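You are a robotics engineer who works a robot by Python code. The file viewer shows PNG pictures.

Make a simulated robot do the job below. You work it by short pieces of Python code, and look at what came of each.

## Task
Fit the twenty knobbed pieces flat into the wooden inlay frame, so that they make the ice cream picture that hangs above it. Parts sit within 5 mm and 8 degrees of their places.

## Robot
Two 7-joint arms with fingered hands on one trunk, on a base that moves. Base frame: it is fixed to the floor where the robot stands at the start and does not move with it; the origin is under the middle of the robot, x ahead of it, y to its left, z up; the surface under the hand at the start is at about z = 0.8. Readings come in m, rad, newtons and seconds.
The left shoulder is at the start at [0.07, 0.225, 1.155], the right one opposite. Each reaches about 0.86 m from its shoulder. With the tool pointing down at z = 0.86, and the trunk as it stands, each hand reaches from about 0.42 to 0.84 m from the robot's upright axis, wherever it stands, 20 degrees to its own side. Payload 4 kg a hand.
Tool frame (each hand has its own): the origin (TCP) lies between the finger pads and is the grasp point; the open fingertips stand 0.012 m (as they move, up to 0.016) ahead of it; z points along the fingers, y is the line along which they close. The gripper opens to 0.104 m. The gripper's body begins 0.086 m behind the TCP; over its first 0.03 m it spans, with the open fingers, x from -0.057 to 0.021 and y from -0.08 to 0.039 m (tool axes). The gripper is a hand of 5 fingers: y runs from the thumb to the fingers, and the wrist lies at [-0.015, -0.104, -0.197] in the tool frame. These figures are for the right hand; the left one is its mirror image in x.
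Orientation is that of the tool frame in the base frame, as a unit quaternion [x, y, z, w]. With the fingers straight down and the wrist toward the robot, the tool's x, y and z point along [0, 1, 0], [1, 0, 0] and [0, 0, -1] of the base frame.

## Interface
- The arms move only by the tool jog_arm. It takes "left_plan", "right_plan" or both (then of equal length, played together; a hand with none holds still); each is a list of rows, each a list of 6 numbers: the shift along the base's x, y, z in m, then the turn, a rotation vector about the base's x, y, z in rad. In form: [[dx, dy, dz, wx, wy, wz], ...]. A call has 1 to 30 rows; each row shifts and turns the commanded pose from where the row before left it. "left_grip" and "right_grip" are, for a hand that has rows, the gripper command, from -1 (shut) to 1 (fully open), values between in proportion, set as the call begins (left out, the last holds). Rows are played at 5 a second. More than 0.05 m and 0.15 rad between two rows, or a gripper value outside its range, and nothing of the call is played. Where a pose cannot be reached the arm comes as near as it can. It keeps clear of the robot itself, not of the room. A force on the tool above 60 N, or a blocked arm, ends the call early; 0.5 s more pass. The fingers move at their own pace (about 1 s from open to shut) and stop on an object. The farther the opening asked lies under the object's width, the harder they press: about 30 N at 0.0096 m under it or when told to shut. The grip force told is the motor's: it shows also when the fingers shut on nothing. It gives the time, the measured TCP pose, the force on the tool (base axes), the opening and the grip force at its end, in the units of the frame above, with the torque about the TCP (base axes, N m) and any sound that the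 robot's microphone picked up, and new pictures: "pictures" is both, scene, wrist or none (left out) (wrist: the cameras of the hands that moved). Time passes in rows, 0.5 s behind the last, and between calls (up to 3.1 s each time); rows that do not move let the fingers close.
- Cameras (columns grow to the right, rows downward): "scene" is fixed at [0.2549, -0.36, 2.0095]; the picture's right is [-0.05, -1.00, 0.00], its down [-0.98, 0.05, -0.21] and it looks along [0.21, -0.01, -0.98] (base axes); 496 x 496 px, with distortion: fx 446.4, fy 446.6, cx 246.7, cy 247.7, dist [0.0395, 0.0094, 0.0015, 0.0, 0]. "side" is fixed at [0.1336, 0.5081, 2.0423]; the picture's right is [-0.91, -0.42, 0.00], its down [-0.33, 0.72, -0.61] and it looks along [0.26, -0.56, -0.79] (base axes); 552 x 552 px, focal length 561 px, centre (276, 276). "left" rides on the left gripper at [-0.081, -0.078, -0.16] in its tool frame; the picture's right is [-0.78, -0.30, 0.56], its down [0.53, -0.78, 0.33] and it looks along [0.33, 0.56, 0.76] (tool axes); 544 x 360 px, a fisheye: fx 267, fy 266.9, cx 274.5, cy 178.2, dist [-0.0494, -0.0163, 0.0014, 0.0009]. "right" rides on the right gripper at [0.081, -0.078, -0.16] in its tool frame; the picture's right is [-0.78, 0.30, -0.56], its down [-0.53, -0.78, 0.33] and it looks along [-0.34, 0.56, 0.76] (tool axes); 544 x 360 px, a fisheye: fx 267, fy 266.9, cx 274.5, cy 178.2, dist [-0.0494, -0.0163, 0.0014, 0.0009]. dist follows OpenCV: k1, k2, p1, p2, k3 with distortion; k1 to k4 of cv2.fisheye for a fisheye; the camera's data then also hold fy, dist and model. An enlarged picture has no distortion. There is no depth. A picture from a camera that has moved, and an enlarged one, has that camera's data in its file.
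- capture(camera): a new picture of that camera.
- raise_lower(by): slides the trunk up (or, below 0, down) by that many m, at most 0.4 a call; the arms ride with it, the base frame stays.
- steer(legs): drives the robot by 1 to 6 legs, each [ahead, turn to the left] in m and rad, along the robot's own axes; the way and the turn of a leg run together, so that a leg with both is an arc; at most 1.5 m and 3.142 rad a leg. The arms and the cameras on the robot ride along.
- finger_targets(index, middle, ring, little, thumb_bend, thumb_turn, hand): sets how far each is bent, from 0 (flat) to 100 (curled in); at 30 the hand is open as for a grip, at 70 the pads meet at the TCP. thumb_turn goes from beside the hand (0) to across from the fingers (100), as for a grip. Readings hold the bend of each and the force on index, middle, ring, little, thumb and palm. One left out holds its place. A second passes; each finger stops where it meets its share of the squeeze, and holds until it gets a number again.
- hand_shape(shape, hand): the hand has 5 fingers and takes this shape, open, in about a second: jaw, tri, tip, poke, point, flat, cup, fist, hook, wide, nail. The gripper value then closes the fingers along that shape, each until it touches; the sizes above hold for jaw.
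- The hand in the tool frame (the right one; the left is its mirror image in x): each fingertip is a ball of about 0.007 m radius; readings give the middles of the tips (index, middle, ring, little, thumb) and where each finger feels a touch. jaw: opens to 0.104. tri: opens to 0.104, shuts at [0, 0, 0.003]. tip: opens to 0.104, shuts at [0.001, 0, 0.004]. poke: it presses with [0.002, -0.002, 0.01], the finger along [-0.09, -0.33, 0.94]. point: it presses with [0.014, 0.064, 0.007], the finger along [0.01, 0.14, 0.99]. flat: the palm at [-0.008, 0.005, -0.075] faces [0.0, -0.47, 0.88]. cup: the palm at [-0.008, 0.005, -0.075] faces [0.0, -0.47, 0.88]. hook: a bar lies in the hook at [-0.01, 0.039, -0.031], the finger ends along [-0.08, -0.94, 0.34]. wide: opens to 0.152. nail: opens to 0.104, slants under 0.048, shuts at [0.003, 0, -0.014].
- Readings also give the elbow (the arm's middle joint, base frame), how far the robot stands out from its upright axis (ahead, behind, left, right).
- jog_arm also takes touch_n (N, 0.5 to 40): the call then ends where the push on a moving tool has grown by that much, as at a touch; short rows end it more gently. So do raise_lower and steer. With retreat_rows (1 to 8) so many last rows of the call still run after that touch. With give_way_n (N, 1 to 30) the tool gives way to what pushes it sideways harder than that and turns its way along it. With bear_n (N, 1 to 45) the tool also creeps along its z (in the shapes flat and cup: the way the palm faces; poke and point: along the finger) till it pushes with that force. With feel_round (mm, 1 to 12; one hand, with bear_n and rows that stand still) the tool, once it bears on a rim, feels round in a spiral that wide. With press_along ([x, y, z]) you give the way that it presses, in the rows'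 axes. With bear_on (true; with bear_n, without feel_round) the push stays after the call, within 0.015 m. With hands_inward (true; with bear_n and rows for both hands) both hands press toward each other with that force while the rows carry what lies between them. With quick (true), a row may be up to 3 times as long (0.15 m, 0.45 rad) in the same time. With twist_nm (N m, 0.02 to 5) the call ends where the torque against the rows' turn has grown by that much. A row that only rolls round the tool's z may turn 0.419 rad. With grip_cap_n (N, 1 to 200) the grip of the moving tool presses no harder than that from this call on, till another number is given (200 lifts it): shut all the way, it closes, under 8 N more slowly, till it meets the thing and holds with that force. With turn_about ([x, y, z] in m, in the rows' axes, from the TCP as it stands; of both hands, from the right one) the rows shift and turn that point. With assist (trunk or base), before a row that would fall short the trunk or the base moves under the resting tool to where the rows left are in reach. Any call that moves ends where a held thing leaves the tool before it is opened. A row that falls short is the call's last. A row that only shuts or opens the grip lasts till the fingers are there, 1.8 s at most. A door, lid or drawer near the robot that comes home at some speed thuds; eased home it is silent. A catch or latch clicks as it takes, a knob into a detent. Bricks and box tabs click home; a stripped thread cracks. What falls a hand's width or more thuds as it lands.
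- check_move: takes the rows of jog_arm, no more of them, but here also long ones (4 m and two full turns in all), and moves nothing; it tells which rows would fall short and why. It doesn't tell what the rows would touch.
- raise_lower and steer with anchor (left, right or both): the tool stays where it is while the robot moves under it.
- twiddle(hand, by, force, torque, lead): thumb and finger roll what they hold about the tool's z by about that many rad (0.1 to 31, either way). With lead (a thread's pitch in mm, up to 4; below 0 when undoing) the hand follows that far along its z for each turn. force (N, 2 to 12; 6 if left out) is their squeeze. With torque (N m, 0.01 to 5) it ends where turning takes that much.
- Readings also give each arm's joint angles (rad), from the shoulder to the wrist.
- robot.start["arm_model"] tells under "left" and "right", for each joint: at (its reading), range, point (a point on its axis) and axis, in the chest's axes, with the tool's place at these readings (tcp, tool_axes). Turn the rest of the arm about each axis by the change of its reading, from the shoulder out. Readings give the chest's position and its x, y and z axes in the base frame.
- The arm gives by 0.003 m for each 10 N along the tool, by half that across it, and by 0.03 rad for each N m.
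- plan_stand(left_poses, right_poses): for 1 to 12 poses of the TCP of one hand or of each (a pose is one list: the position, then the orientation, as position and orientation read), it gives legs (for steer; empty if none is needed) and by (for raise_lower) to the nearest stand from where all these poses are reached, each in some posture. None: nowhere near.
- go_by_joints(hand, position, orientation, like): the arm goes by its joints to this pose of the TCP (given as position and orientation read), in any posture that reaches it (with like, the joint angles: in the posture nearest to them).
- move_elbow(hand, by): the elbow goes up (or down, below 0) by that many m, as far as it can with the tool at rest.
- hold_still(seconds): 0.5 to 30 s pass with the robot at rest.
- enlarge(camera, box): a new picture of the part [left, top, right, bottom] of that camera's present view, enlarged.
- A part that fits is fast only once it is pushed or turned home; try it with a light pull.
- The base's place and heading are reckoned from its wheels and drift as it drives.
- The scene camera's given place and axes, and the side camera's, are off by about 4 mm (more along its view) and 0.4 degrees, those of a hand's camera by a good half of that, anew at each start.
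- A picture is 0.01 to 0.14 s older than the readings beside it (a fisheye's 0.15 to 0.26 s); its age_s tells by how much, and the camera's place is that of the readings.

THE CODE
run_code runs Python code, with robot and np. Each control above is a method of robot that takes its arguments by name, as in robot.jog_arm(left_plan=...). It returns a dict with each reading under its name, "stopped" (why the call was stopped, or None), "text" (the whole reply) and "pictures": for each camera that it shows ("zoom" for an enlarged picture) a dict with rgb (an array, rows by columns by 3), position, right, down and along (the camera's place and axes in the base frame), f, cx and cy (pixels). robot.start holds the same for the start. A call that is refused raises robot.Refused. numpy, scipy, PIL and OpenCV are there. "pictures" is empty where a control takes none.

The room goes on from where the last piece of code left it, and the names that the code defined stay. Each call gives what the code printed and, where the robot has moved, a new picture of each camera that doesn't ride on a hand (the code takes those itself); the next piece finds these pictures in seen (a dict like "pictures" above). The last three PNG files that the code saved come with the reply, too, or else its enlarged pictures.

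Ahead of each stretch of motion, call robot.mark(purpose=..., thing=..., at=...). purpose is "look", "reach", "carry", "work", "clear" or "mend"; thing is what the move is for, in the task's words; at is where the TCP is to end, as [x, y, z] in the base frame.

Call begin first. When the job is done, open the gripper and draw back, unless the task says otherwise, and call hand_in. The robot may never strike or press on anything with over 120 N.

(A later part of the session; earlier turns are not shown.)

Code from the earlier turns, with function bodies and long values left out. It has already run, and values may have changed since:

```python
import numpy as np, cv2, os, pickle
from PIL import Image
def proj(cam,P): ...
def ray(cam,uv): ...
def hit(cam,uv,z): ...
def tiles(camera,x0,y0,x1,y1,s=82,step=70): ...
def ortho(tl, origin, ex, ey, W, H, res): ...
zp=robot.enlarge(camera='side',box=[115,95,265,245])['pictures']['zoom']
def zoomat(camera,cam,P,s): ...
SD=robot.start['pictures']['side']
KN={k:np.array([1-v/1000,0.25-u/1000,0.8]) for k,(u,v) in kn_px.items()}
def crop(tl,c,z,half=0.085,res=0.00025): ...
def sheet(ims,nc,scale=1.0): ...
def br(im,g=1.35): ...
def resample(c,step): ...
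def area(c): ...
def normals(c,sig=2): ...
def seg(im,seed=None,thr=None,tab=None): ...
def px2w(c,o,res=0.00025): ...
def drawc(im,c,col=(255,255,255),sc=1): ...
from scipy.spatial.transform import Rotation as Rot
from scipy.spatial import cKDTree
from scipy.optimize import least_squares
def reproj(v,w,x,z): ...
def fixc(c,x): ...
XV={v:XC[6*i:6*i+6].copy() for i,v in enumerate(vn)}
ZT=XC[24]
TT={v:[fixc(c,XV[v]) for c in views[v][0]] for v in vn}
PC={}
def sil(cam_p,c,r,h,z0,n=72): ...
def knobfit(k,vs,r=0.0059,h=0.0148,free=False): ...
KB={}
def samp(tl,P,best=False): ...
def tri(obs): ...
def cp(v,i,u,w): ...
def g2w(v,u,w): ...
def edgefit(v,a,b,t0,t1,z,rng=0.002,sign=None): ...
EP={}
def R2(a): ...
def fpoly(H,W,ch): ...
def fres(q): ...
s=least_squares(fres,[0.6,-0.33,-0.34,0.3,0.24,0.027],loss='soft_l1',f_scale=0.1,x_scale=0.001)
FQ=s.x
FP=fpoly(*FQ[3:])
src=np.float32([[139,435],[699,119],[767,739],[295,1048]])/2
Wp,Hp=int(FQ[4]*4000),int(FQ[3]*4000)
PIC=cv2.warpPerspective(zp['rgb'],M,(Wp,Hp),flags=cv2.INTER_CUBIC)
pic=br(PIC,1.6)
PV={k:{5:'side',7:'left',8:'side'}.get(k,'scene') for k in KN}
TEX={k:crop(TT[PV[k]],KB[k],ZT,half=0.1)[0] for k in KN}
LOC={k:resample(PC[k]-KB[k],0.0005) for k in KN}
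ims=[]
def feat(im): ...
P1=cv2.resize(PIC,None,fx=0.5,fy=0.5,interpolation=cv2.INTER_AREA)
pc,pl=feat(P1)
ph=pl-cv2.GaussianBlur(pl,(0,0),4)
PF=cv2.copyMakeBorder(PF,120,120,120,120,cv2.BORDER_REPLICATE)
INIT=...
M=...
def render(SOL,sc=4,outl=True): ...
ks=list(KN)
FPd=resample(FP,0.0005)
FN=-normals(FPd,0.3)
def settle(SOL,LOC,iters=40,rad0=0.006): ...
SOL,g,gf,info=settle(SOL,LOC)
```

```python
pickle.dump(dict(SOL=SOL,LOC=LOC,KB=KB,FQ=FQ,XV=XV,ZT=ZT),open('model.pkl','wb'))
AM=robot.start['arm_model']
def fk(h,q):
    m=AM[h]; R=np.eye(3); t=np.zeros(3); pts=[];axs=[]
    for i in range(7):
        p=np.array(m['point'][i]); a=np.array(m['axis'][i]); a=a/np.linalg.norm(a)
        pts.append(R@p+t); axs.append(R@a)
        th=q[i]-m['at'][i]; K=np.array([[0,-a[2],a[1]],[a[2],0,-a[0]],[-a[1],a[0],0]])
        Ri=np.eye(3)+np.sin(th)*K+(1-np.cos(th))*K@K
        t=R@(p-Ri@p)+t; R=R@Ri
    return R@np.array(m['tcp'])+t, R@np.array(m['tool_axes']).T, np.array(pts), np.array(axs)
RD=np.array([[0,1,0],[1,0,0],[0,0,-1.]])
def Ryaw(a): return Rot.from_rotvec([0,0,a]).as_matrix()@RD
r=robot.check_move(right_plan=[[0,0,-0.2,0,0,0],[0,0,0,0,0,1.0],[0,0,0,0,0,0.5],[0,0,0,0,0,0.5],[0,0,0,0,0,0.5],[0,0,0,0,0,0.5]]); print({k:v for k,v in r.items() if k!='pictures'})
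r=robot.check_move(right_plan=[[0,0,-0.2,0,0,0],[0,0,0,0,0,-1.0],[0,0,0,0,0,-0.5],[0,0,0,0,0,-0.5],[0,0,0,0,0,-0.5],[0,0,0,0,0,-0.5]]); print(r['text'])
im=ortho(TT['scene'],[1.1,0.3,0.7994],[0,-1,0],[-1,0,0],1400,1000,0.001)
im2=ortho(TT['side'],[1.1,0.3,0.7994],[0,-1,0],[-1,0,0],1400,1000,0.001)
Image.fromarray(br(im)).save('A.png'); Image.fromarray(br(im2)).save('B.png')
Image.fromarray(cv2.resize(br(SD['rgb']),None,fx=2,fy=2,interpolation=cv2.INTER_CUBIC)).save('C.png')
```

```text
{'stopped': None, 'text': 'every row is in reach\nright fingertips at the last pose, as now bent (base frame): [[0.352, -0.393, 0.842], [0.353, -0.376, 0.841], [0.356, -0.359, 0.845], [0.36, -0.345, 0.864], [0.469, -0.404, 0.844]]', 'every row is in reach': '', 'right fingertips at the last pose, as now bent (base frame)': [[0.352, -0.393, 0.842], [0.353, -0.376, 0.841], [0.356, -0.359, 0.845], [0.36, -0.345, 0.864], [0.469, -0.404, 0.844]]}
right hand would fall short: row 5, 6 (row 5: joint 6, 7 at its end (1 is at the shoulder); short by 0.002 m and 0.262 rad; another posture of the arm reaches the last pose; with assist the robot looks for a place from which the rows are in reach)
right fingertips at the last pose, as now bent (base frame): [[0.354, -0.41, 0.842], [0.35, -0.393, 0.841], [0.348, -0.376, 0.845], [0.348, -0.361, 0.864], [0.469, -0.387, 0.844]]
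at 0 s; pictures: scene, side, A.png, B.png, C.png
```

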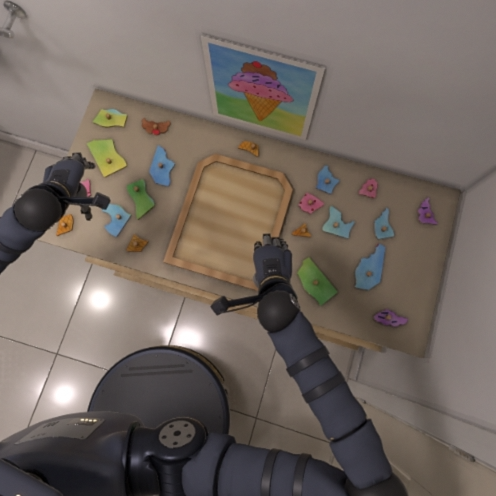

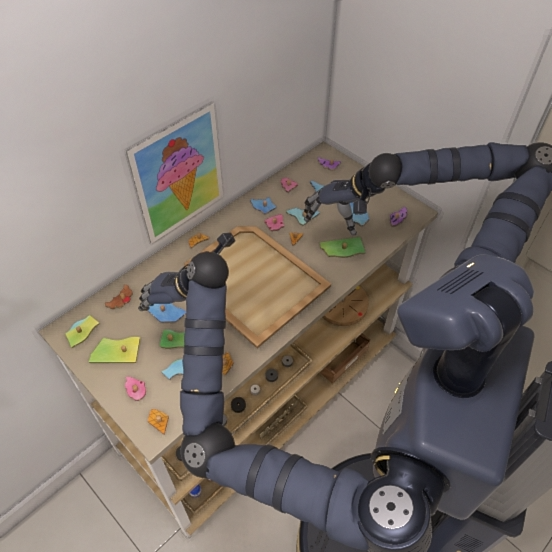

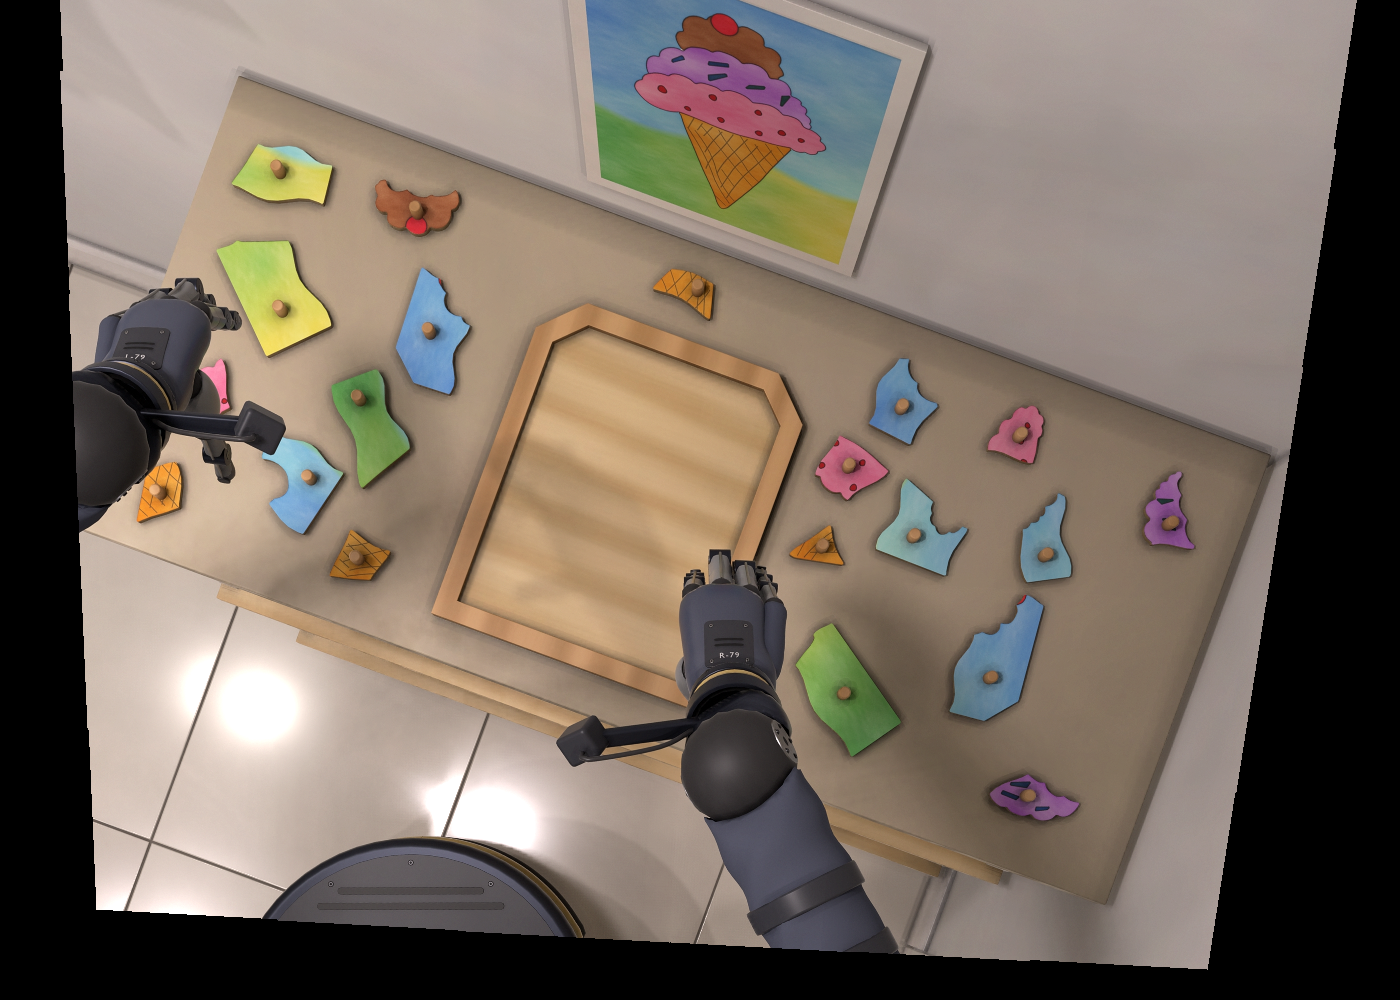

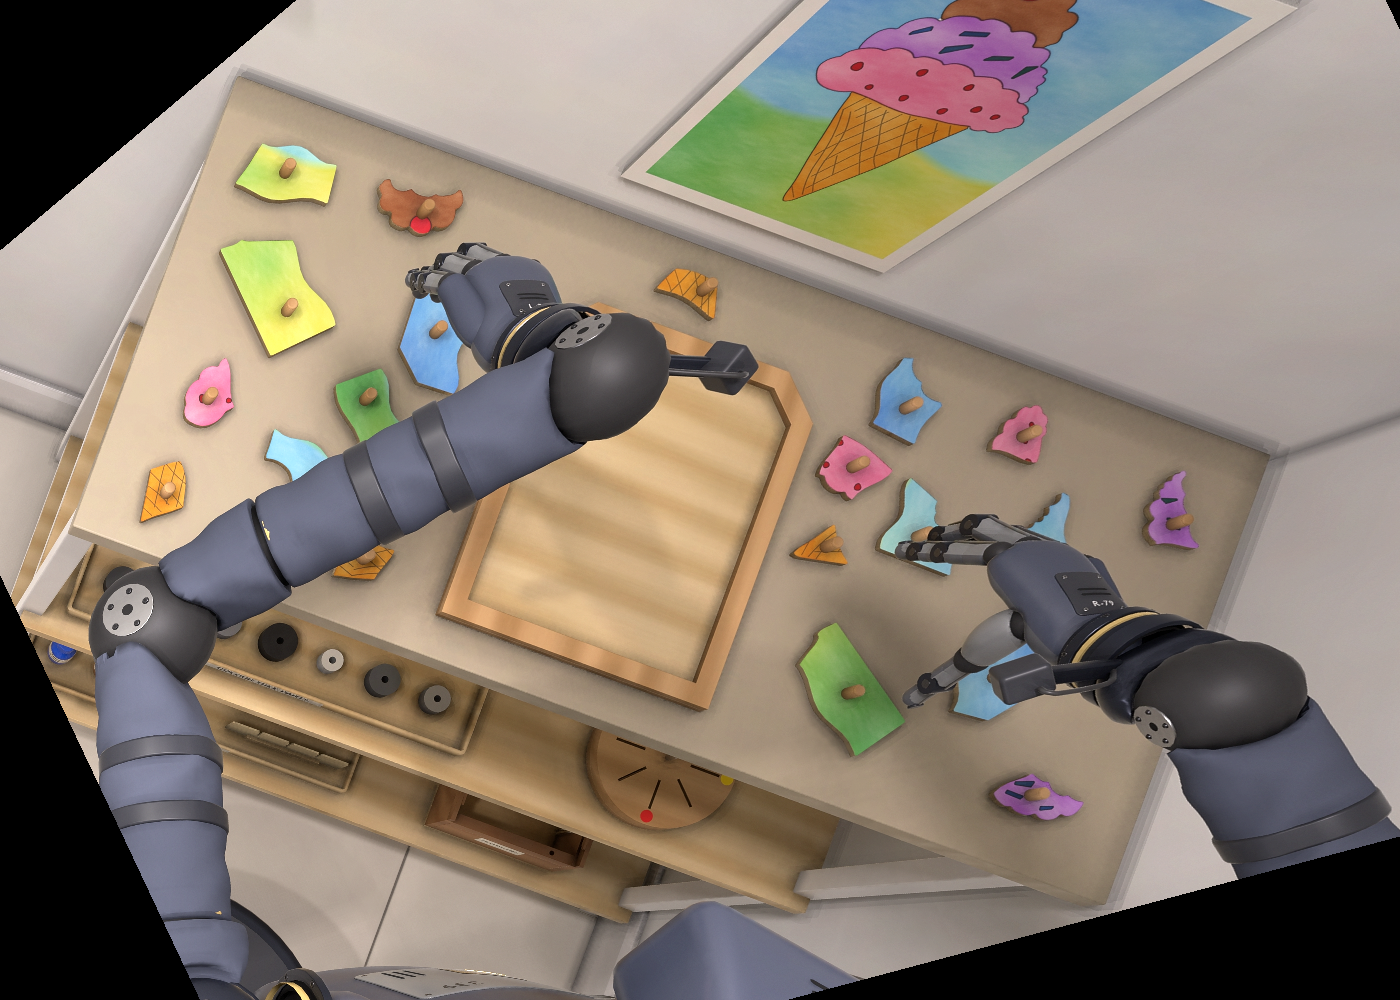

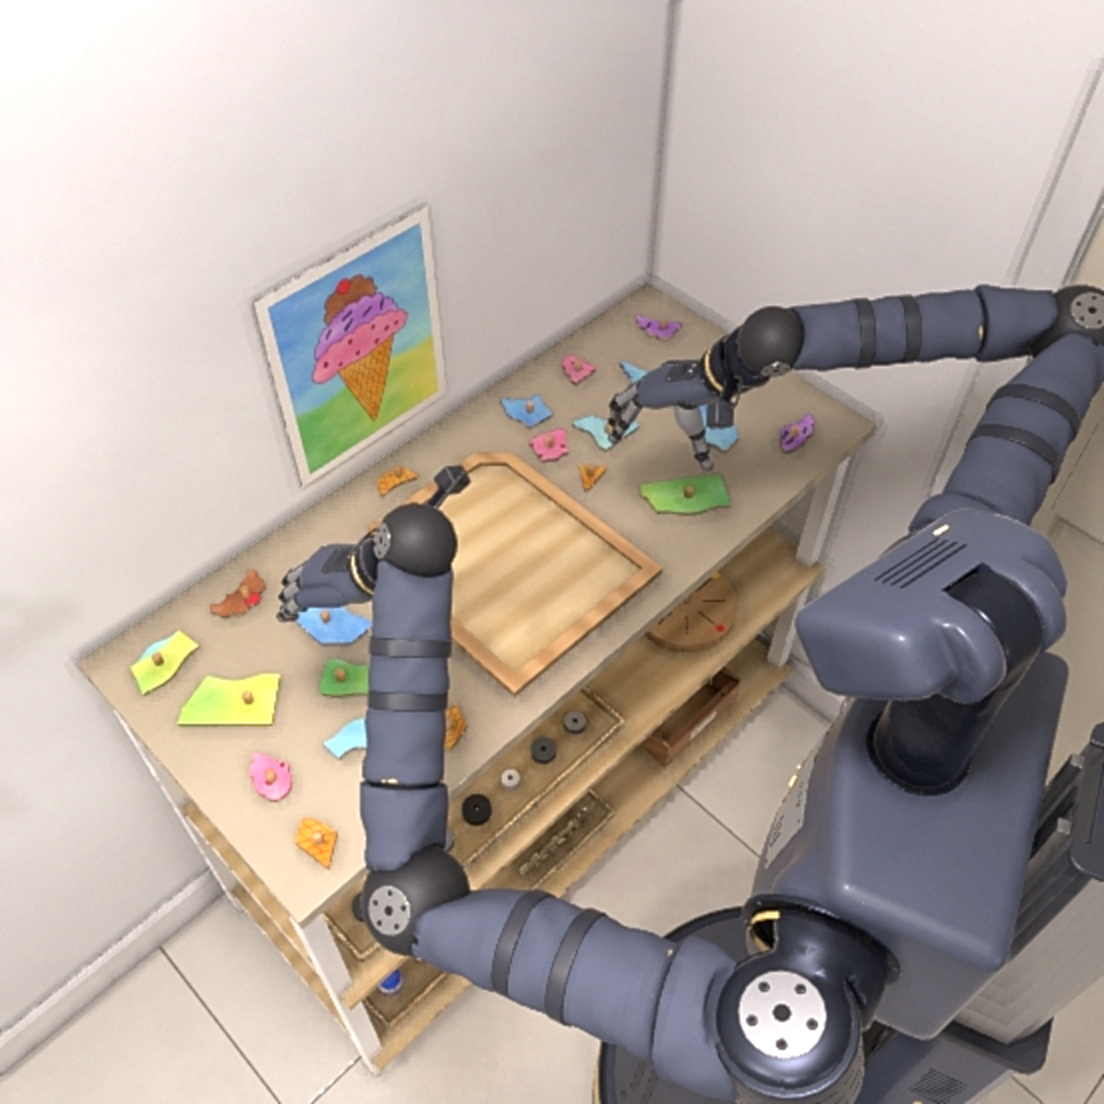

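```python
Z0={h:fk(h,np.zeros(7)) for h in AM}
for h in AM: print(h,np.round(Z0[h][0],4),np.round(Z0[h][1],3).tolist(),np.round(Z0[h][2],4).tolist(),np.round(Z0[h][3],3).tolist())
def w2f(p): return (np.asarray(p)[...,:2]-FQ[:2])@R2(FQ[2])
def f2w(p): return np.asarray(p)[...,:2]@R2(FQ[2]).T+FQ[:2]
print({k:np.round(w2f(KB[k]),3).tolist() for k in ks})
print(np.round(w2f(np.array([[1.025,0.06],[0.645,-0.97],[0.197,-0.805],[0.573,0.223],[0,0]])),3))
import inspect; print([a for a in dir(robot) if not a.startswith('_')], os.cpu_count())
```

```text
left [ 0.0347  0.21   -0.8604] [[-0.0, 0.799, -0.602], [1.0, -0.0, -0.0], [-0.0, -0.602, -0.799]] [[0.0698, 0.1552, 0.0], [0.0698, 0.2252, -0.0], [0.0698, 0.2252, -0.099], [0.09, 0.2252, -0.33], [0.07, 0.2251, -0.4292], [0.07, 0.2251, -0.64], [0.07, 0.2251, -0.6951]] [[0.0, -1.0, 0.0], [1.0, 0.0, 0.0], [-0.0, 0.0, 1.0], [0.0, -1.0, 0.0], [-0.0, 0.0, 1.0], [0.0, -1.0, 0.0], [-0.0, 0.0, 1.0]]
right [ 0.0347 -0.2099 -0.8604] [[0.0, 0.799, -0.602], [1.0, -0.0, -0.0], [-0.0, -0.602, -0.799]] [[0.0698, -0.1548, 0.0001], [0.0698, -0.2248, 0.0001], [0.0698, -0.2248, -0.0989], [0.0898, -0.2248, -0.3299], [0.0698, -0.2248, -0.4292], [0.07, -0.2249, -0.64], [0.0699, -0.2249, -0.695]] [[0.0, -1.0, 0.0], [-1.0, 0.0, -0.0], [0.0, -0.0, -1.0], [-0.0, -1.0, 0.0], [0.0, -0.0, -1.0], [-0.0, -1.0, 0.0], [0.0, -0.0, -1.0]]
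{1: [0.19, 0.434], 2: [0.199, 0.291], 3: [0.061, 0.384], 4: [0.091, 0.238], 5: [-0.048, 0.428], 6: [0.005, 0.281], 7: [-0.086, 0.3], 8: [-0.151, 0.435], 9: [-0.144, 0.228], 10: [0.223, 0.004], 11: [0.182, -0.226], 12: [0.196, -0.346], 13: [0.165, -0.515], 14: [0.109, -0.197], 15: [0.066, -0.281], 16: [0.093, -0.41], 17: [0.026, -0.2], 18: [-0.039, -0.401], 19: [-0.104, -0.27], 20: [-0.136, -0.476]}
[[ 0.27   0.508]
 [ 0.269 -0.59 ]
 [-0.209 -0.589]
 [-0.21   0.505]
 [-0.671  0.098]]
['Refused', 'start'] 2
at 0 s; pictures: none, as the robot has not moved
```

```python
RNG=np.array(AM['left']['range'])
def Ry(a):
    a=np.asarray(a); c,s=np.cos(a),np.sin(a); o=np.zeros_like(c); return np.stack([np.stack([c,o,s],-1),np.stack([o,o+1,o],-1),np.stack([-s,o,c],-1)],-2)
PSI=np.radians(np.arange(-180,180,6.))
def ik(h,p,R):
    # p (n,3), R (n,3,3) in chest axes -> q (n,npsi,2,7), elbow (n,npsi,3), wrist (n,3), slack (n)
    s=1 if h=='left' else -1; S=np.array([0.07,0.225*s,0]); t0,Rt0=Z0[h][0],Z0[h][1]
    wt=Rt0.T@(np.array([0.07,0.225*s,-0.64])-t0); Wp=p+R@wt; d=Wp-S; D=np.linalg.norm(d,axis=1)
    a=np.hypot(.02,.33); b=np.hypot(.02,.31); Dm=np.minimum(D,a+b-1e-5)
    q4=np.arccos(((Dm**2-a*a-b*b)/(2*a*b)).clip(-1,1))+np.arctan2(.02,.33)+np.arctan2(.02,.31)
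    w0=np.array([.02,0,-.33])+Ry(-q4)@np.array([-.02,0,-.31]); w0/=np.linalg.norm(w0,axis=1,keepdims=True)
    y0=np.array([0,1.,0]); B0=np.stack([w0,np.broadcast_to(y0,w0.shape),np.cross(w0,y0)],-1)
    u=d/D[:,None]; e1=np.cross([0,0,1.],u); e1/=np.linalg.norm(e1,axis=1,keepdims=True); e2=np.cross(u,e1)
    n=np.cos(PSI)[None,:,None]*e1[:,None]+s*np.sin(PSI)[None,:,None]*e2[:,None]; U=np.broadcast_to(u[:,None],n.shape)
    Ru=np.stack([U,n,np.cross(U,n)],-1)@np.swapaxes(B0,1,2)[:,None]
    E=S+Ru@np.array([.02,0,-.33])
    Rw=np.swapaxes(Ru@Ry(-q4)[:,None],-1,-2)@(R@Rt0.T)[:,None]
    out=[]
    for sh in(0,1):
        be=np.arcsin(-Ru[...,1,2].clip(-1,1)); al=np.arctan2(Ru[...,0,2],Ru[...,2,2]); ga=np.arctan2(Ru[...,1,0],Ru[...,1,1])
        if sh: be=np.pi*s-be; al=al+np.pi; ga=ga+np.pi
        for wf in(1,-1):
            th=wf*np.arccos(Rw[...,2,2].clip(-1,1)); ph=np.arctan2(wf*Rw[...,1,2],wf*Rw[...,0,2]); ps=np.arctan2(wf*Rw[...,2,1],-wf*Rw[...,2,0])
            q=np.stack([-al,s*be,s*ga,np.broadcast_to(q4[:,None],al.shape),s*ph,-th,s*ps],-1)
            mid=RNG.mean(1); q=(q-mid+np.pi)%(2*np.pi)-np.pi+mid; out.append(q)
    return np.stack(out,2),E,Wp,a+b-D
for h in AM:
    p,R,_,_=fk(h,AM[h]['at']); q,E,Wp,sl=ik(h,p[None],R[None]); dd=abs(q[0]-AM[h]['at']).max(-1); i=np.unravel_index(dd.argmin(),dd.shape); print(h,i,np.degrees(PSI[i[0]]),np.round(q[0][i],2),AM[h]['at'])
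XW,YW=0.272,-0.592
def handpts(h):
    m=1 if h=='right' else -1
    return np.array([[0.081*m,-0.078,-0.16,0.028],[0.095*m,-0.09,-0.18,0.025],[-0.015*m,-0.104,-0.197,0.048],[-0.018*m,-0.03,-0.1,0.043],[0,0.02,-0.06,0.025],[-0.04*m,0.02,-0.06,0.022],[0,0.025,0,0.01],[-0.04*m,0.03,-0.02,0.015]])
YAWS=np.radians(np.arange(-270,271,5.))
def feas(h,pf,stand,z=0.82,branch=0):
    X0,Y0,hd,cz=stand; p=np.r_[(pf-[X0,Y0])@R2(hd),z-cz]
    R=np.array([Ryaw(a-hd) for a in YAWS[:72]]); q,E,Wp,sl=ik(h,np.tile(p,(72,1)),R)
    q=q[:,:,[0,2]]
    mg=np.minimum(q-RNG[:,0],RNG[:,1]-q).min(-1).max(-1)
    Ef=E[...,:2]@R2(hd).T+[X0,Y0]; s=1 if h=='left' else -1
    mg=np.where((Ef[...,1]-0.06>YW+0.02)&(E[...,1]*s>0.15)&(E[...,2]+cz>0.9),mg,-1).max(1)
    hp=handpts(h); Pw=np.einsum('nij,kj->nki',np.array([Ryaw(a) for a in YAWS[:72]]),hp[:,:3])[...,:2]+pf
    cl=np.minimum(XW-Pw[...,0],Pw[...,1]-YW)-hp[:,3]
    sc=np.minimum(np.minimum(mg,sl*10),cl.min(1)*10)
    return np.r_[sc,sc[:len(YAWS)-72]]
TURN={k:(SOL[k][2]+FQ[2]+np.pi)%(2*np.pi)-np.pi for k in ks}
def best(k,h,stand,stand2=None):
    a=feas(h,w2f(KB[k]),stand); b=feas(h,SOL[k][:2],stand2 or stand); out=[]
    lo,hi=(-135,225) if h=='right' else (-225,135); ok=(YAWS>=np.radians(lo))&(YAWS<=np.radians(hi))
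    a=np.where(ok,a,-1); b=np.where(ok,b,-1)
    for t in(TURN[k],TURN[k]-2*np.pi*np.sign(TURN[k])):
        sc=np.minimum(a,np.interp(YAWS+t,YAWS,b,-1,-1)); i=sc.argmax(); out.append((round(sc[i],2),round(np.degrees(YAWS[i])),round(np.degrees(YAWS[i]+t))))
    return max(out)
for stand in [(-0.52,0.0,0,1.154),(-0.52,0.04,0,1.154),(-0.52,-0.04,0,1.154),(-0.52,0.0,0,1.08),(-0.52,0.0,0,1.25)]:
    print(stand,{k:best(k,'left' if k<=10 else 'right',stand) for k in ks},'10r',best(10,'right',stand))
```

```text
left (np.int64(38), np.int64(0)) 48.00000000000001 [ 1.3   0.04 -0.85  1.46  0.52 -1.87  0.89] [1.32121, 0.05812, -0.88453, 1.46328, 0.562, -1.8504, 0.9149]
right (np.int64(47), np.int64(2)) 102.0 [ 0.59  1.95 -0.46  2.25  1.57 -0.93  0.6 ] [0.56898, 1.96559, -0.45518, 2.24973, 1.57237, -0.91595, 0.60161]
(-0.52, 0.0, 0, 1.154) {1: (np.float64(0.39), 20, 14), 2: (np.float64(-0.1), 70, -118), 3: (np.float64(0.53), -60, -16), 4: (np.float64(0.77), 25, -67), 5: (np.float64(0.91), -55, -101), 6: (np.float64(0.55), -120, -70), 7: (np.float64(0.45), -155, 39), 8: (np.float64(0.48), -130, 21), 9: (np.float64(0.43), -85, -172), 10: (np.float64(0.05), 15, -161), 11: (np.float64(0.24), 55, -28), 12: (np.float64(0.27), 5, -82), 13: (np.float64(-0.21), -95, 139), 14: (np.float64(0.5), -70, 128), 15: (np.float64(0.83), 20, 111), 16: (np.float64(1.04), 5, 67), 17: (np.float64(0.86), 65, 120), 18: (np.float64(0.52), 0, 85), 19: (np.float64(0.48), 155, 10), 20: (np.float64(0.3), -90, 112)} 10r (np.float64(0.05), -15, 169)
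(-0.52, 0.04, 0, 1.154) {1: (np.float64(0.38), 10, 4), 2: (np.float64(-0.39), 85, -103), 3: (np.float64(0.57), -85, -41), 4: (np.float64(0.72), 25, -67), 5: (np.float64(0.83), -55, -101), 6: (np.float64(0.6), -125, -75), 7: (np.float64(0.47), -160, 34), 8: (np.float64(0.47), -145, 6), 9: (np.float64(0.36), -80, -167), 10: (np.float64(0.01), -5, -181), 11: (np.float64(0.27), 35, -48), 12: (np.float64(0.27), 5, -82), 13: (np.float64(-0.03), -80, 154), 14: (np.float64(0.54), -60, 138), 15: (np.float64(0.85), 15, 106), 16: (np.float64(1.05), 5, 67), 17: (np.float64(0.85), 70, 125), 18: (np.float64(0.6), -5, 80), 19: (np.float64(0.46), 135, -10), 20: (np.float64(0.41), -90, 112)} 10r (np.float64(0.07), -30, 154)
(-0.52, -0.04, 0, 1.154) {1: (np.float64(0.41), 35, 29), 2: (np.float64(-0.08), 65, -123), 3: (np.float64(0.47), -45, -1), 4: (np.float64(0.8), 25, -67), 5: (np.float64(0.99), -45, -91), 6: (np.float64(0.53), -120, -70), 7: (np.float64(0.44), -160, 34), 8: (np.float64(0.47), -115, 36), 9: (np.float64(0.46), -85, -172), 10: (np.float64(0.07), 30, -146), 11: (np.float64(0.03), 75, -8), 12: (np.float64(0.27), 5, -82), 13: (np.float64(-0.33), -105, 129), 14: (np.float64(0.47), -70, 128), 15: (np.float64(0.82), 25, 116), 16: (np.float64(0.94), 10, 72), 17: (np.float64(0.8), 60, 115), 18: (np.float64(0.47), 0, 85), 19: (np.float64(0.52), 165, 20), 20: (np.float64(0.2), 195, 37)} 10r (np.float64(-0.05), 15, 199)
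(-0.52, 0.0, 0, 1.08) {1: (np.float64(0.39), 25, 19), 2: (np.float64(-0.04), 65, -123), 3: (np.float64(0.47), -55, -11), 4: (np.float64(0.74), 20, -72), 5: (np.float64(0.84), -55, -101), 6: (np.float64(0.48), -125, -75), 7: (np.float64(0.45), -145, 49), 8: (np.float64(0.43), -120, 31), 9: (np.float64(0.36), -90, -177), 10: (np.float64(0.06), 25, -151), 11: (np.float64(0.25), 50, -33), 12: (np.float64(0.29), 0, -87), 13: (np.float64(-0.05), -85, 149), 14: (np.float64(0.5), -60, 138), 15: (np.float64(0.76), 20, 111), 16: (np.float64(0.95), 10, 72), 17: (np.float64(0.82), 70, 125), 18: (np.float64(0.49), 5, 90), 19: (np.float64(0.44), 145, 0), 20: (np.float64(0.4), -100, 102)} 10r (np.float64(0.06), -20, 164)
(-0.52, 0.0, 0, 1.25) {1: (np.float64(0.28), 25, 19), 2: (np.float64(-0.26), 75, -113), 3: (np.float64(0.56), -60, -16), 4: (np.float64(0.69), 45, -47), 5: (np.float64(0.93), -35, -81), 6: (np.float64(0.66), -110, -60), 7: (np.float64(0.53), -165, 29), 8: (np.float64(0.56), -140, 11), 9: (np.float64(0.47), -60, -147), 10: (np.float64(-0.15), -35, -211), 11: (np.float64(-0.12), 65, -18), 12: (np.float64(0.3), 0, -87), 13: (np.float64(-0.37), -95, 139), 14: (np.float64(0.45), -80, 118), 15: (np.float64(0.96), 10, 101), 16: (np.float64(1.01), -20, 42), 17: (np.float64(0.9), 50, 105), 18: (np.float64(0.68), -55, 30), 19: (np.float64(0.6), 160, 15), 20: (np.float64(0.31), -105, 97)} 10r (np.float64(-0.22), 40, 224)
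at 0 s; pictures: none, as the robot has not moved
```

```python
def op(v,u,w): return (TT[v][0]['position'],np.array([1.1-w/1000,0.3-u/1000,0.7994]))
for nm,a,b in [('picBL',(587,176),(621,176)),('picBR',(853,276),(884,272)),('picTR',(927,51),(1298,8)),('shelfR',(1000,884),(805,913)),('shelf2R',(938,878),(628,922)),('corner',(1273,450),(1277,450))]:
    p=tri([op('scene',*a),op('side',*b)]); print(nm,np.round(w2f(p),4),round(p[2],4))
ims=[]
for v in['scene','side','left','right']:
    o=np.r_[f2w(np.array([0.36,0.2])),0.7994]; ex=np.r_[R2(FQ[2])@[0,-1],0]; ey=np.r_[R2(FQ[2])@[-1,0],0]
    ims.append(br(ortho(TT[v],o,ex,ey,1200,400,0.0004)))
Image.fromarray(np.vstack(ims)).save('A.png')
out=[]
for Y0 in[-0.04,0,0.04,0.08]:
  for hd in[-15,-8,0,8,15]:
    for cz in[1.05,1.11]:
        st=(-0.505,Y0,np.radians(hd),cz)
        b={k:best(k,h,st) for k,h in[(2,'left'),(13,'right'),(11,'right')]}
        out.append((min(v[0] for v in b.values()),Y0,hd,cz,[tuple(map(float,v)) for v in b.values()]))
for o in sorted(out,reverse=True)[:10]: print(o)
```

```text
picBL [0.2699 0.1349] 0.8464
picBR [ 0.2716 -0.1373] 0.8426
picTR [ 0.2699 -0.1359] 1.1746
shelfR [-0.2034 -0.5854] 0.433
shelf2R [-0.2053 -0.5817] 0.0981
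corner [ 0.2714 -0.5889] 0.8053
(np.float64(0.05), 0, 0, 1.05, [(0.05, 60.0, -128.0), (0.11, -75.0, 159.0), (0.25, 50.0, -33.0)])
(np.float64(0.0), 0, 0, 1.11, [(0.0, 65.0, -123.0), (0.05, -75.0, 159.0), (0.25, 50.0, -33.0)])
(np.float64(-0.05), -0.04, 0, 1.05, [(0.11, 60.0, -128.0), (-0.05, -85.0, 149.0), (0.24, 75.0, -8.0)])
(np.float64(-0.1), 0.04, 0, 1.11, [(-0.1, 70.0, -118.0), (0.13, -75.0, 159.0), (0.28, 35.0, -48.0)])
(np.float64(-0.1), 0.04, 0, 1.05, [(-0.1, 70.0, -118.0), (0.17, -70.0, 164.0), (0.28, 35.0, -48.0)])
(np.float64(-0.13), -0.04, 0, 1.11, [(0.07, 60.0, -128.0), (-0.13, -90.0, 144.0), (0.24, 75.0, -8.0)])
(np.float64(-0.2), 0.08, 0, 1.05, [(-0.2, 75.0, -113.0), (0.2, -70.0, 164.0), (0.31, 25.0, -58.0)])
(np.float64(-0.21), 0.08, -8, 1.05, [(0.11, 60.0, -128.0), (-0.21, -85.0, 149.0), (0.26, 40.0, -43.0)])
(np.float64(-0.23), 0.04, -8, 1.05, [(0.2, 55.0, -133.0), (-0.23, -95.0, 139.0), (0.16, 60.0, -23.0)])
(np.float64(-0.3), 0.08, 0, 1.11, [(-0.3, 80.0, -108.0), (0.18, -70.0, 164.0), (0.31, 25.0, -58.0)])
at 0 s; pictures: A.png
```

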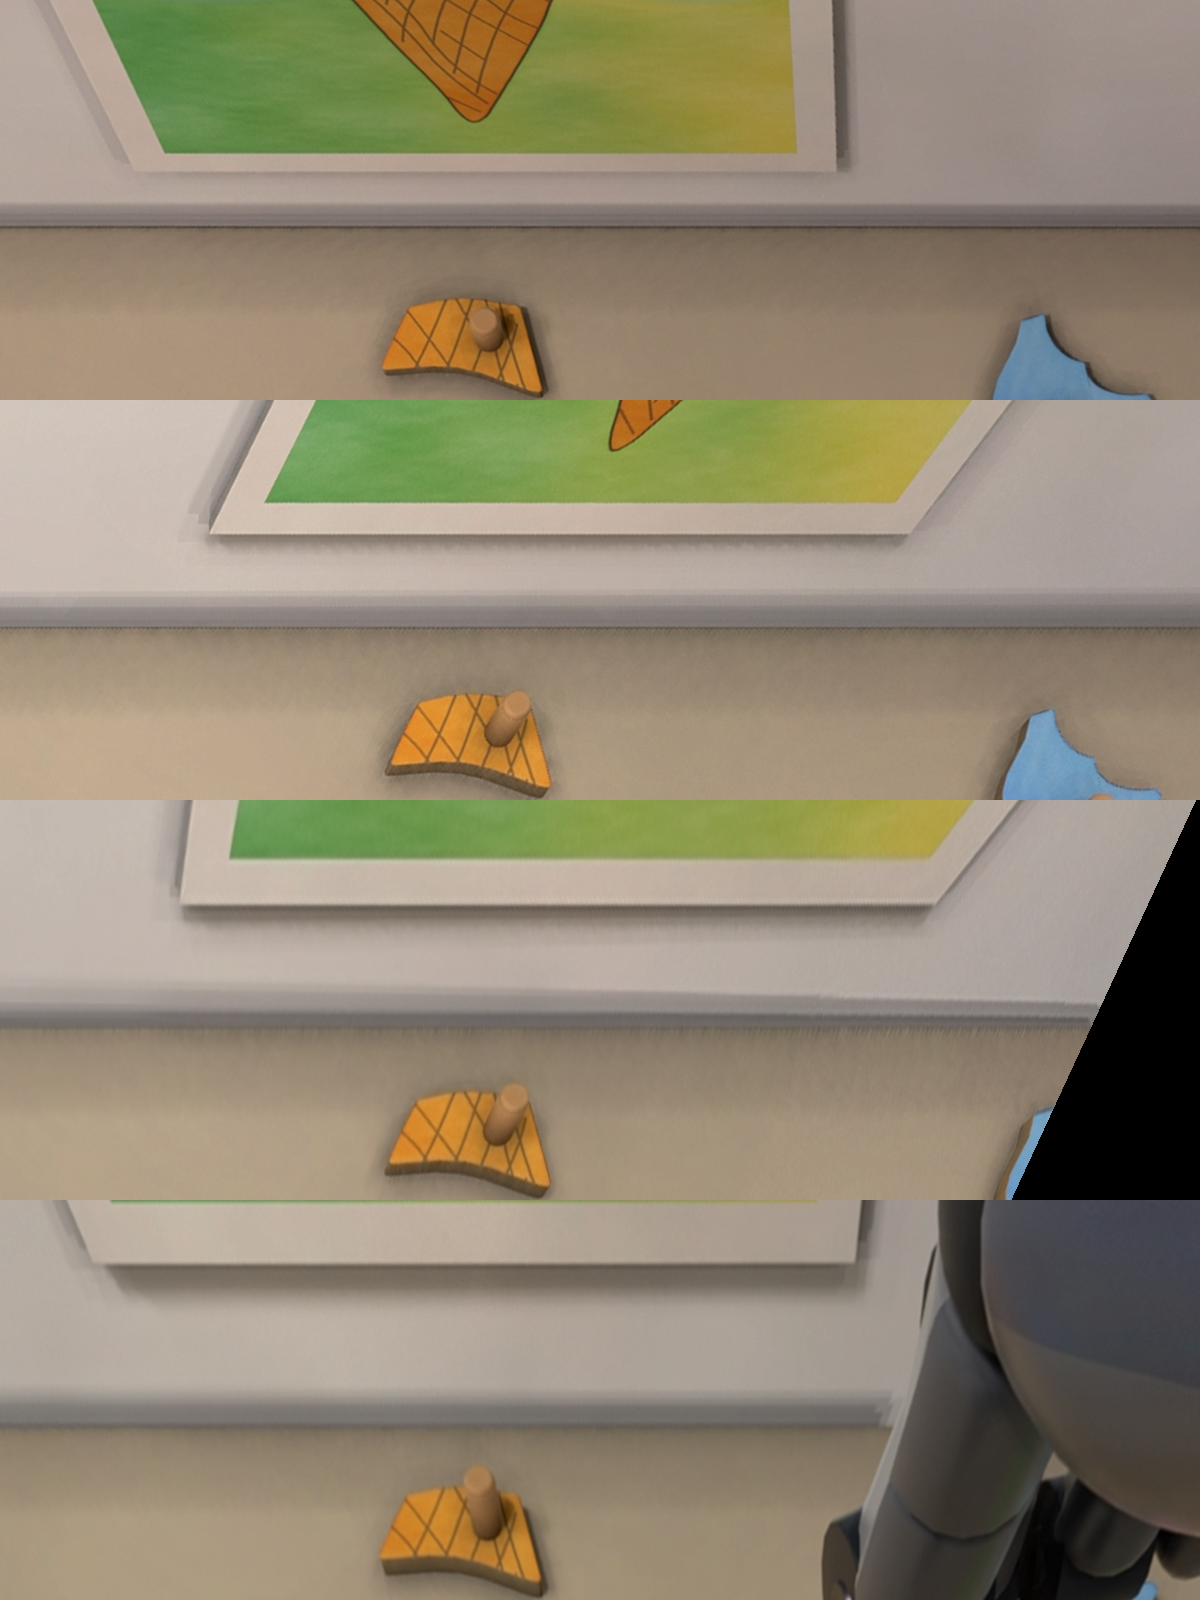

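```python
XW=0.270
for stand in [(-0.51,0.05,0,1.154),(-0.51,0.098,0,1.154),(-0.51,0.05,np.radians(-10),1.154),(-0.51,0.098,np.radians(-10),1.154),(-0.51,0.05,np.radians(-15),1.12),(-0.51,0.05,np.radians(6),1.12)]:
    print(np.round(stand,2),' '.join('%d:%.2f(%d,%d)'%((k,)+best(k,'left' if k<=10 else 'right',stand)) for k in ks),'10r %.2f(%d,%d)'%best(10,'right',stand))
```

```text
[-0.51  0.05  0.    1.15] 1:0.36(10,4) 2:-0.32(80,-108) 3:0.58(-95,-51) 4:0.72(20,-72) 5:0.80(-60,-106) 6:0.59(-130,-80) 7:0.49(-165,29) 8:0.48(-145,6) 9:0.35(-85,-172) 10:-0.01(-5,-181) 11:0.27(30,-53) 12:0.25(5,-82) 13:0.08(0,-126) 14:0.57(-55,143) 15:0.83(15,106) 16:1.01(10,72) 17:0.83(75,130) 18:0.62(0,85) 19:0.42(130,-15) 20:0.47(-85,117) 10r 0.06(-35,149)
[-0.51  0.1   0.    1.15] 1:0.32(-5,-11) 2:-0.49(90,-98) 3:0.47(-110,-66) 4:0.64(25,-67) 5:0.68(-55,-101) 6:0.62(-130,-80) 7:0.51(-170,24) 8:0.46(-165,-14) 9:0.30(115,28) 10:-1.00(-270,-86) 11:0.31(20,-63) 12:0.25(5,-82) 13:0.06(-60,174) 14:0.59(-60,138) 15:0.86(10,101) 16:0.99(0,62) 17:0.80(75,130) 18:0.70(-5,80) 19:0.37(120,-25) 20:0.60(-90,112) 10r 0.08(-45,139)
[-0.51  0.05 -0.17  1.15] 1:0.37(25,19) 2:0.09(60,-128) 3:0.52(-115,-71) 4:0.67(25,-67) 5:0.79(-80,-126) 6:0.55(-145,-95) 7:0.46(-170,24) 8:0.54(-145,6) 9:0.39(-115,-202) 10:0.07(40,-136) 11:-0.21(65,-18) 12:0.27(0,-87) 13:-0.73(-105,129) 14:0.49(-80,118) 15:0.92(0,91) 16:0.95(-25,37) 17:0.83(55,110) 18:0.66(-55,30) 19:0.47(150,5) 20:0.39(-105,97) 10r -1.00(-270,-86)
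[-0.51  0.1  -0.17  1.15] 1:0.36(10,4) 2:-0.02(60,-128) 3:0.63(-105,-61) 4:0.67(15,-77) 5:0.77(-85,-131) 6:0.60(-145,-95) 7:0.49(-175,19) 8:0.50(-145,6) 9:0.39(125,38) 10:0.04(20,-156) 11:0.11(40,-43) 12:0.21(-20,-107) 13:-0.76(-100,134) 14:0.52(-80,118) 15:0.95(-10,81) 16:0.93(-30,32) 17:0.87(60,115) 18:0.74(-55,30) 19:0.44(130,-15) 20:0.45(-105,97) 10r 0.03(-10,174)
[-0.51  0.05 -0.26  1.12] 1:0.39(35,29) 2:0.25(50,-138) 3:0.45(-50,-6) 4:0.57(30,-62) 5:0.67(-65,-111) 6:0.48(-150,-100) 7:0.41(-160,34) 8:0.52(-145,6) 9:0.35(-130,-217) 10:0.08(45,-131) 11:-0.61(80,-3) 12:0.11(5,-82) 13:-1.00(-270,-36) 14:0.39(-80,118) 15:0.90(-15,76) 16:0.83(-30,32) 17:0.79(40,95) 18:0.66(-55,30) 19:0.45(150,5) 20:0.36(-115,87) 10r -1.00(-270,-86)
[-0.51  0.05  0.1   1.12] 1:0.32(-5,-11) 2:-0.78(115,-73) 3:0.46(-95,-51) 4:0.63(35,-57) 5:0.72(-45,-91) 6:0.58(-120,-70) 7:0.47(-155,39) 8:0.41(-150,1) 9:0.29(-70,-157) 10:-1.00(-270,-86) 11:0.31(20,-63) 12:0.22(10,-77) 13:0.20(-70,164) 14:0.55(-50,148) 15:0.75(25,116) 16:0.92(15,77) 17:0.75(85,140) 18:0.62(15,100) 19:0.35(120,-25) 20:0.48(-105,97) 10r 0.08(-45,139)
at 0 s; pictures: none, as the robot has not moved
```

```python
robot.mark(purpose='reach',thing='the knobbed pieces',at=[0.70,-0.32,1.05])
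r=robot.steer(legs=[[0,np.radians(-40.2)],[0.11,0],[0.06,np.radians(20.0)]])
print(r['text'])
r=robot.hand_shape(shape='tri',hand='right')
r=robot.hand_shape(shape='tri',hand='left'); print(r['text']); last=r
```

```text
time: 4.6
left_position: [0.7122, -0.3112, 1.0588]
left_orientation: [0.813, 0.583, -0.001, -0.001]
left_force: [0.0, 0.1, 0.8]
left_wrist_torque: [-0.01, 0.02, 0.04]
left_gripper_width: 0.1036
left_grasp_force: 0.0
left_shape: jaw
left_bend: [30.0, 30.0, 30.0, 30.0, 30.0, 97.0]
left_finger forces: [0.1, 0.0, 0.0, 0.0, 0.0, 0.1]
left_fingertips: [[-0.0061, 0.0582, 0.0026], [0.0102, 0.0583, 0.0033], [0.0283, 0.0595, 0.0001], [0.0438, 0.0576, -0.0185], [0.0002, -0.0588, 0.0022]]
left_joint angles: [1.321, 0.056, -0.883, 1.463, 0.56, -1.852, 0.915]
left_elbow: [0.5863, -0.0073, 1.0854]
right_position: [0.4013, -0.6039, 1.0452]
right_orientation: [0.813, 0.582, -0.001, 0.0]
right_force: [0.0, 0.7, 0.1]
right_wrist_torque: [0.01, 0.01, 0.0]
right_gripper_width: 0.1039
right_grasp_force: 0.0
right_shape: jaw
right_bend: [30.0, 30.0, 30.0, 30.0, 30.0, 97.0]
right_finger forces: [0.1, 0.0, 0.0, 0.1, 0.0, 0.1]
right_fingertips: [[0.0064, 0.0582, 0.0029], [-0.0111, 0.059, 0.0035], [-0.028, 0.0592, 0.0009], [-0.0428, 0.0574, -0.0184], [0.0006, -0.0585, 0.0028]]
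right_joint angles: [0.569, 1.965, -0.454, 2.25, 1.573, -0.916, 0.602]
right_elbow: [-0.0123, -0.6076, 1.2615]
trunk travel left (down, up): [-0.65, 0.29]
robot x, y, heading: [0.1404, -0.0978, -0.329]
stands out: [0.687, 0.27, 0.308, 0.609]
chest position: [0.1407, -0.0963, 1.1552]
chest axes: [[0.9469, -0.3215, -0.001], [0.3215, 0.9469, -0.0004], [0.0011, 0.0, 1.0]]
time: 6.4
left_position: [0.71, -0.3123, 1.0591]
left_orientation: [0.813, 0.583, 0.0, 0.0]
left_force: [0.0, -0.8, 0.4]
left_wrist_torque: [0.02, -0.02, -0.03]
left_gripper_width: 0.1019
left_grasp_force: 0.1
left_shape: tri
left_bend: [31.0, 30.0, 93.0, 92.0, 30.0, 97.0]
left_finger forces: [0.0, 0.0, 0.0, 0.0, 0.1, 0.0]
left_fingertips: [[-0.0085, 0.0583, 0.0028], [0.009, 0.0585, 0.0039], [0.0254, -0.0072, -0.0517], [0.0359, -0.0093, -0.0547], [0.0002, -0.0588, 0.0022]]
left_joint angles: [1.321, 0.058, -0.883, 1.463, 0.56, -1.852, 0.915]
left_elbow: [0.5863, -0.0073, 1.0854]
right_position: [0.4013, -0.6032, 1.0457]
right_orientation: [0.813, 0.582, 0.001, 0.0]
right_force: [1.2, 0.7, -0.8]
right_wrist_torque: [0.02, -0.04, -0.02]
right_gripper_width: 0.1022
right_grasp_force: 0.0
right_shape: tri
right_bend: [31.0, 30.0, 95.0, 96.0, 30.0, 97.0]
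right_finger forces: [0.1, 0.1, 0.0, 0.1, 0.0, 0.0]
right_fingertips: [[0.0086, 0.0577, 0.0029], [-0.009, 0.0596, 0.0044], [-0.0251, -0.0075, -0.0552], [-0.0371, -0.0093, -0.0614], [-0.0009, -0.0601, 0.0021]]
right_joint angles: [0.569, 1.963, -0.454, 2.25, 1.573, -0.918, 0.602]
right_elbow: [-0.0144, -0.6078, 1.2613]
trunk travel left (down, up): [-0.65, 0.29]
robot x, y, heading: [0.1404, -0.0978, -0.329]
stands out: [0.686, 0.27, 0.308, 0.61]
chest position: [0.1395, -0.098, 1.154]
chest axes: [[0.9469, -0.3215, -0.0001], [0.3215, 0.9469, 0.0002], [0.0, -0.0002, 1.0]]
at 6 s; pictures: scene, side
```

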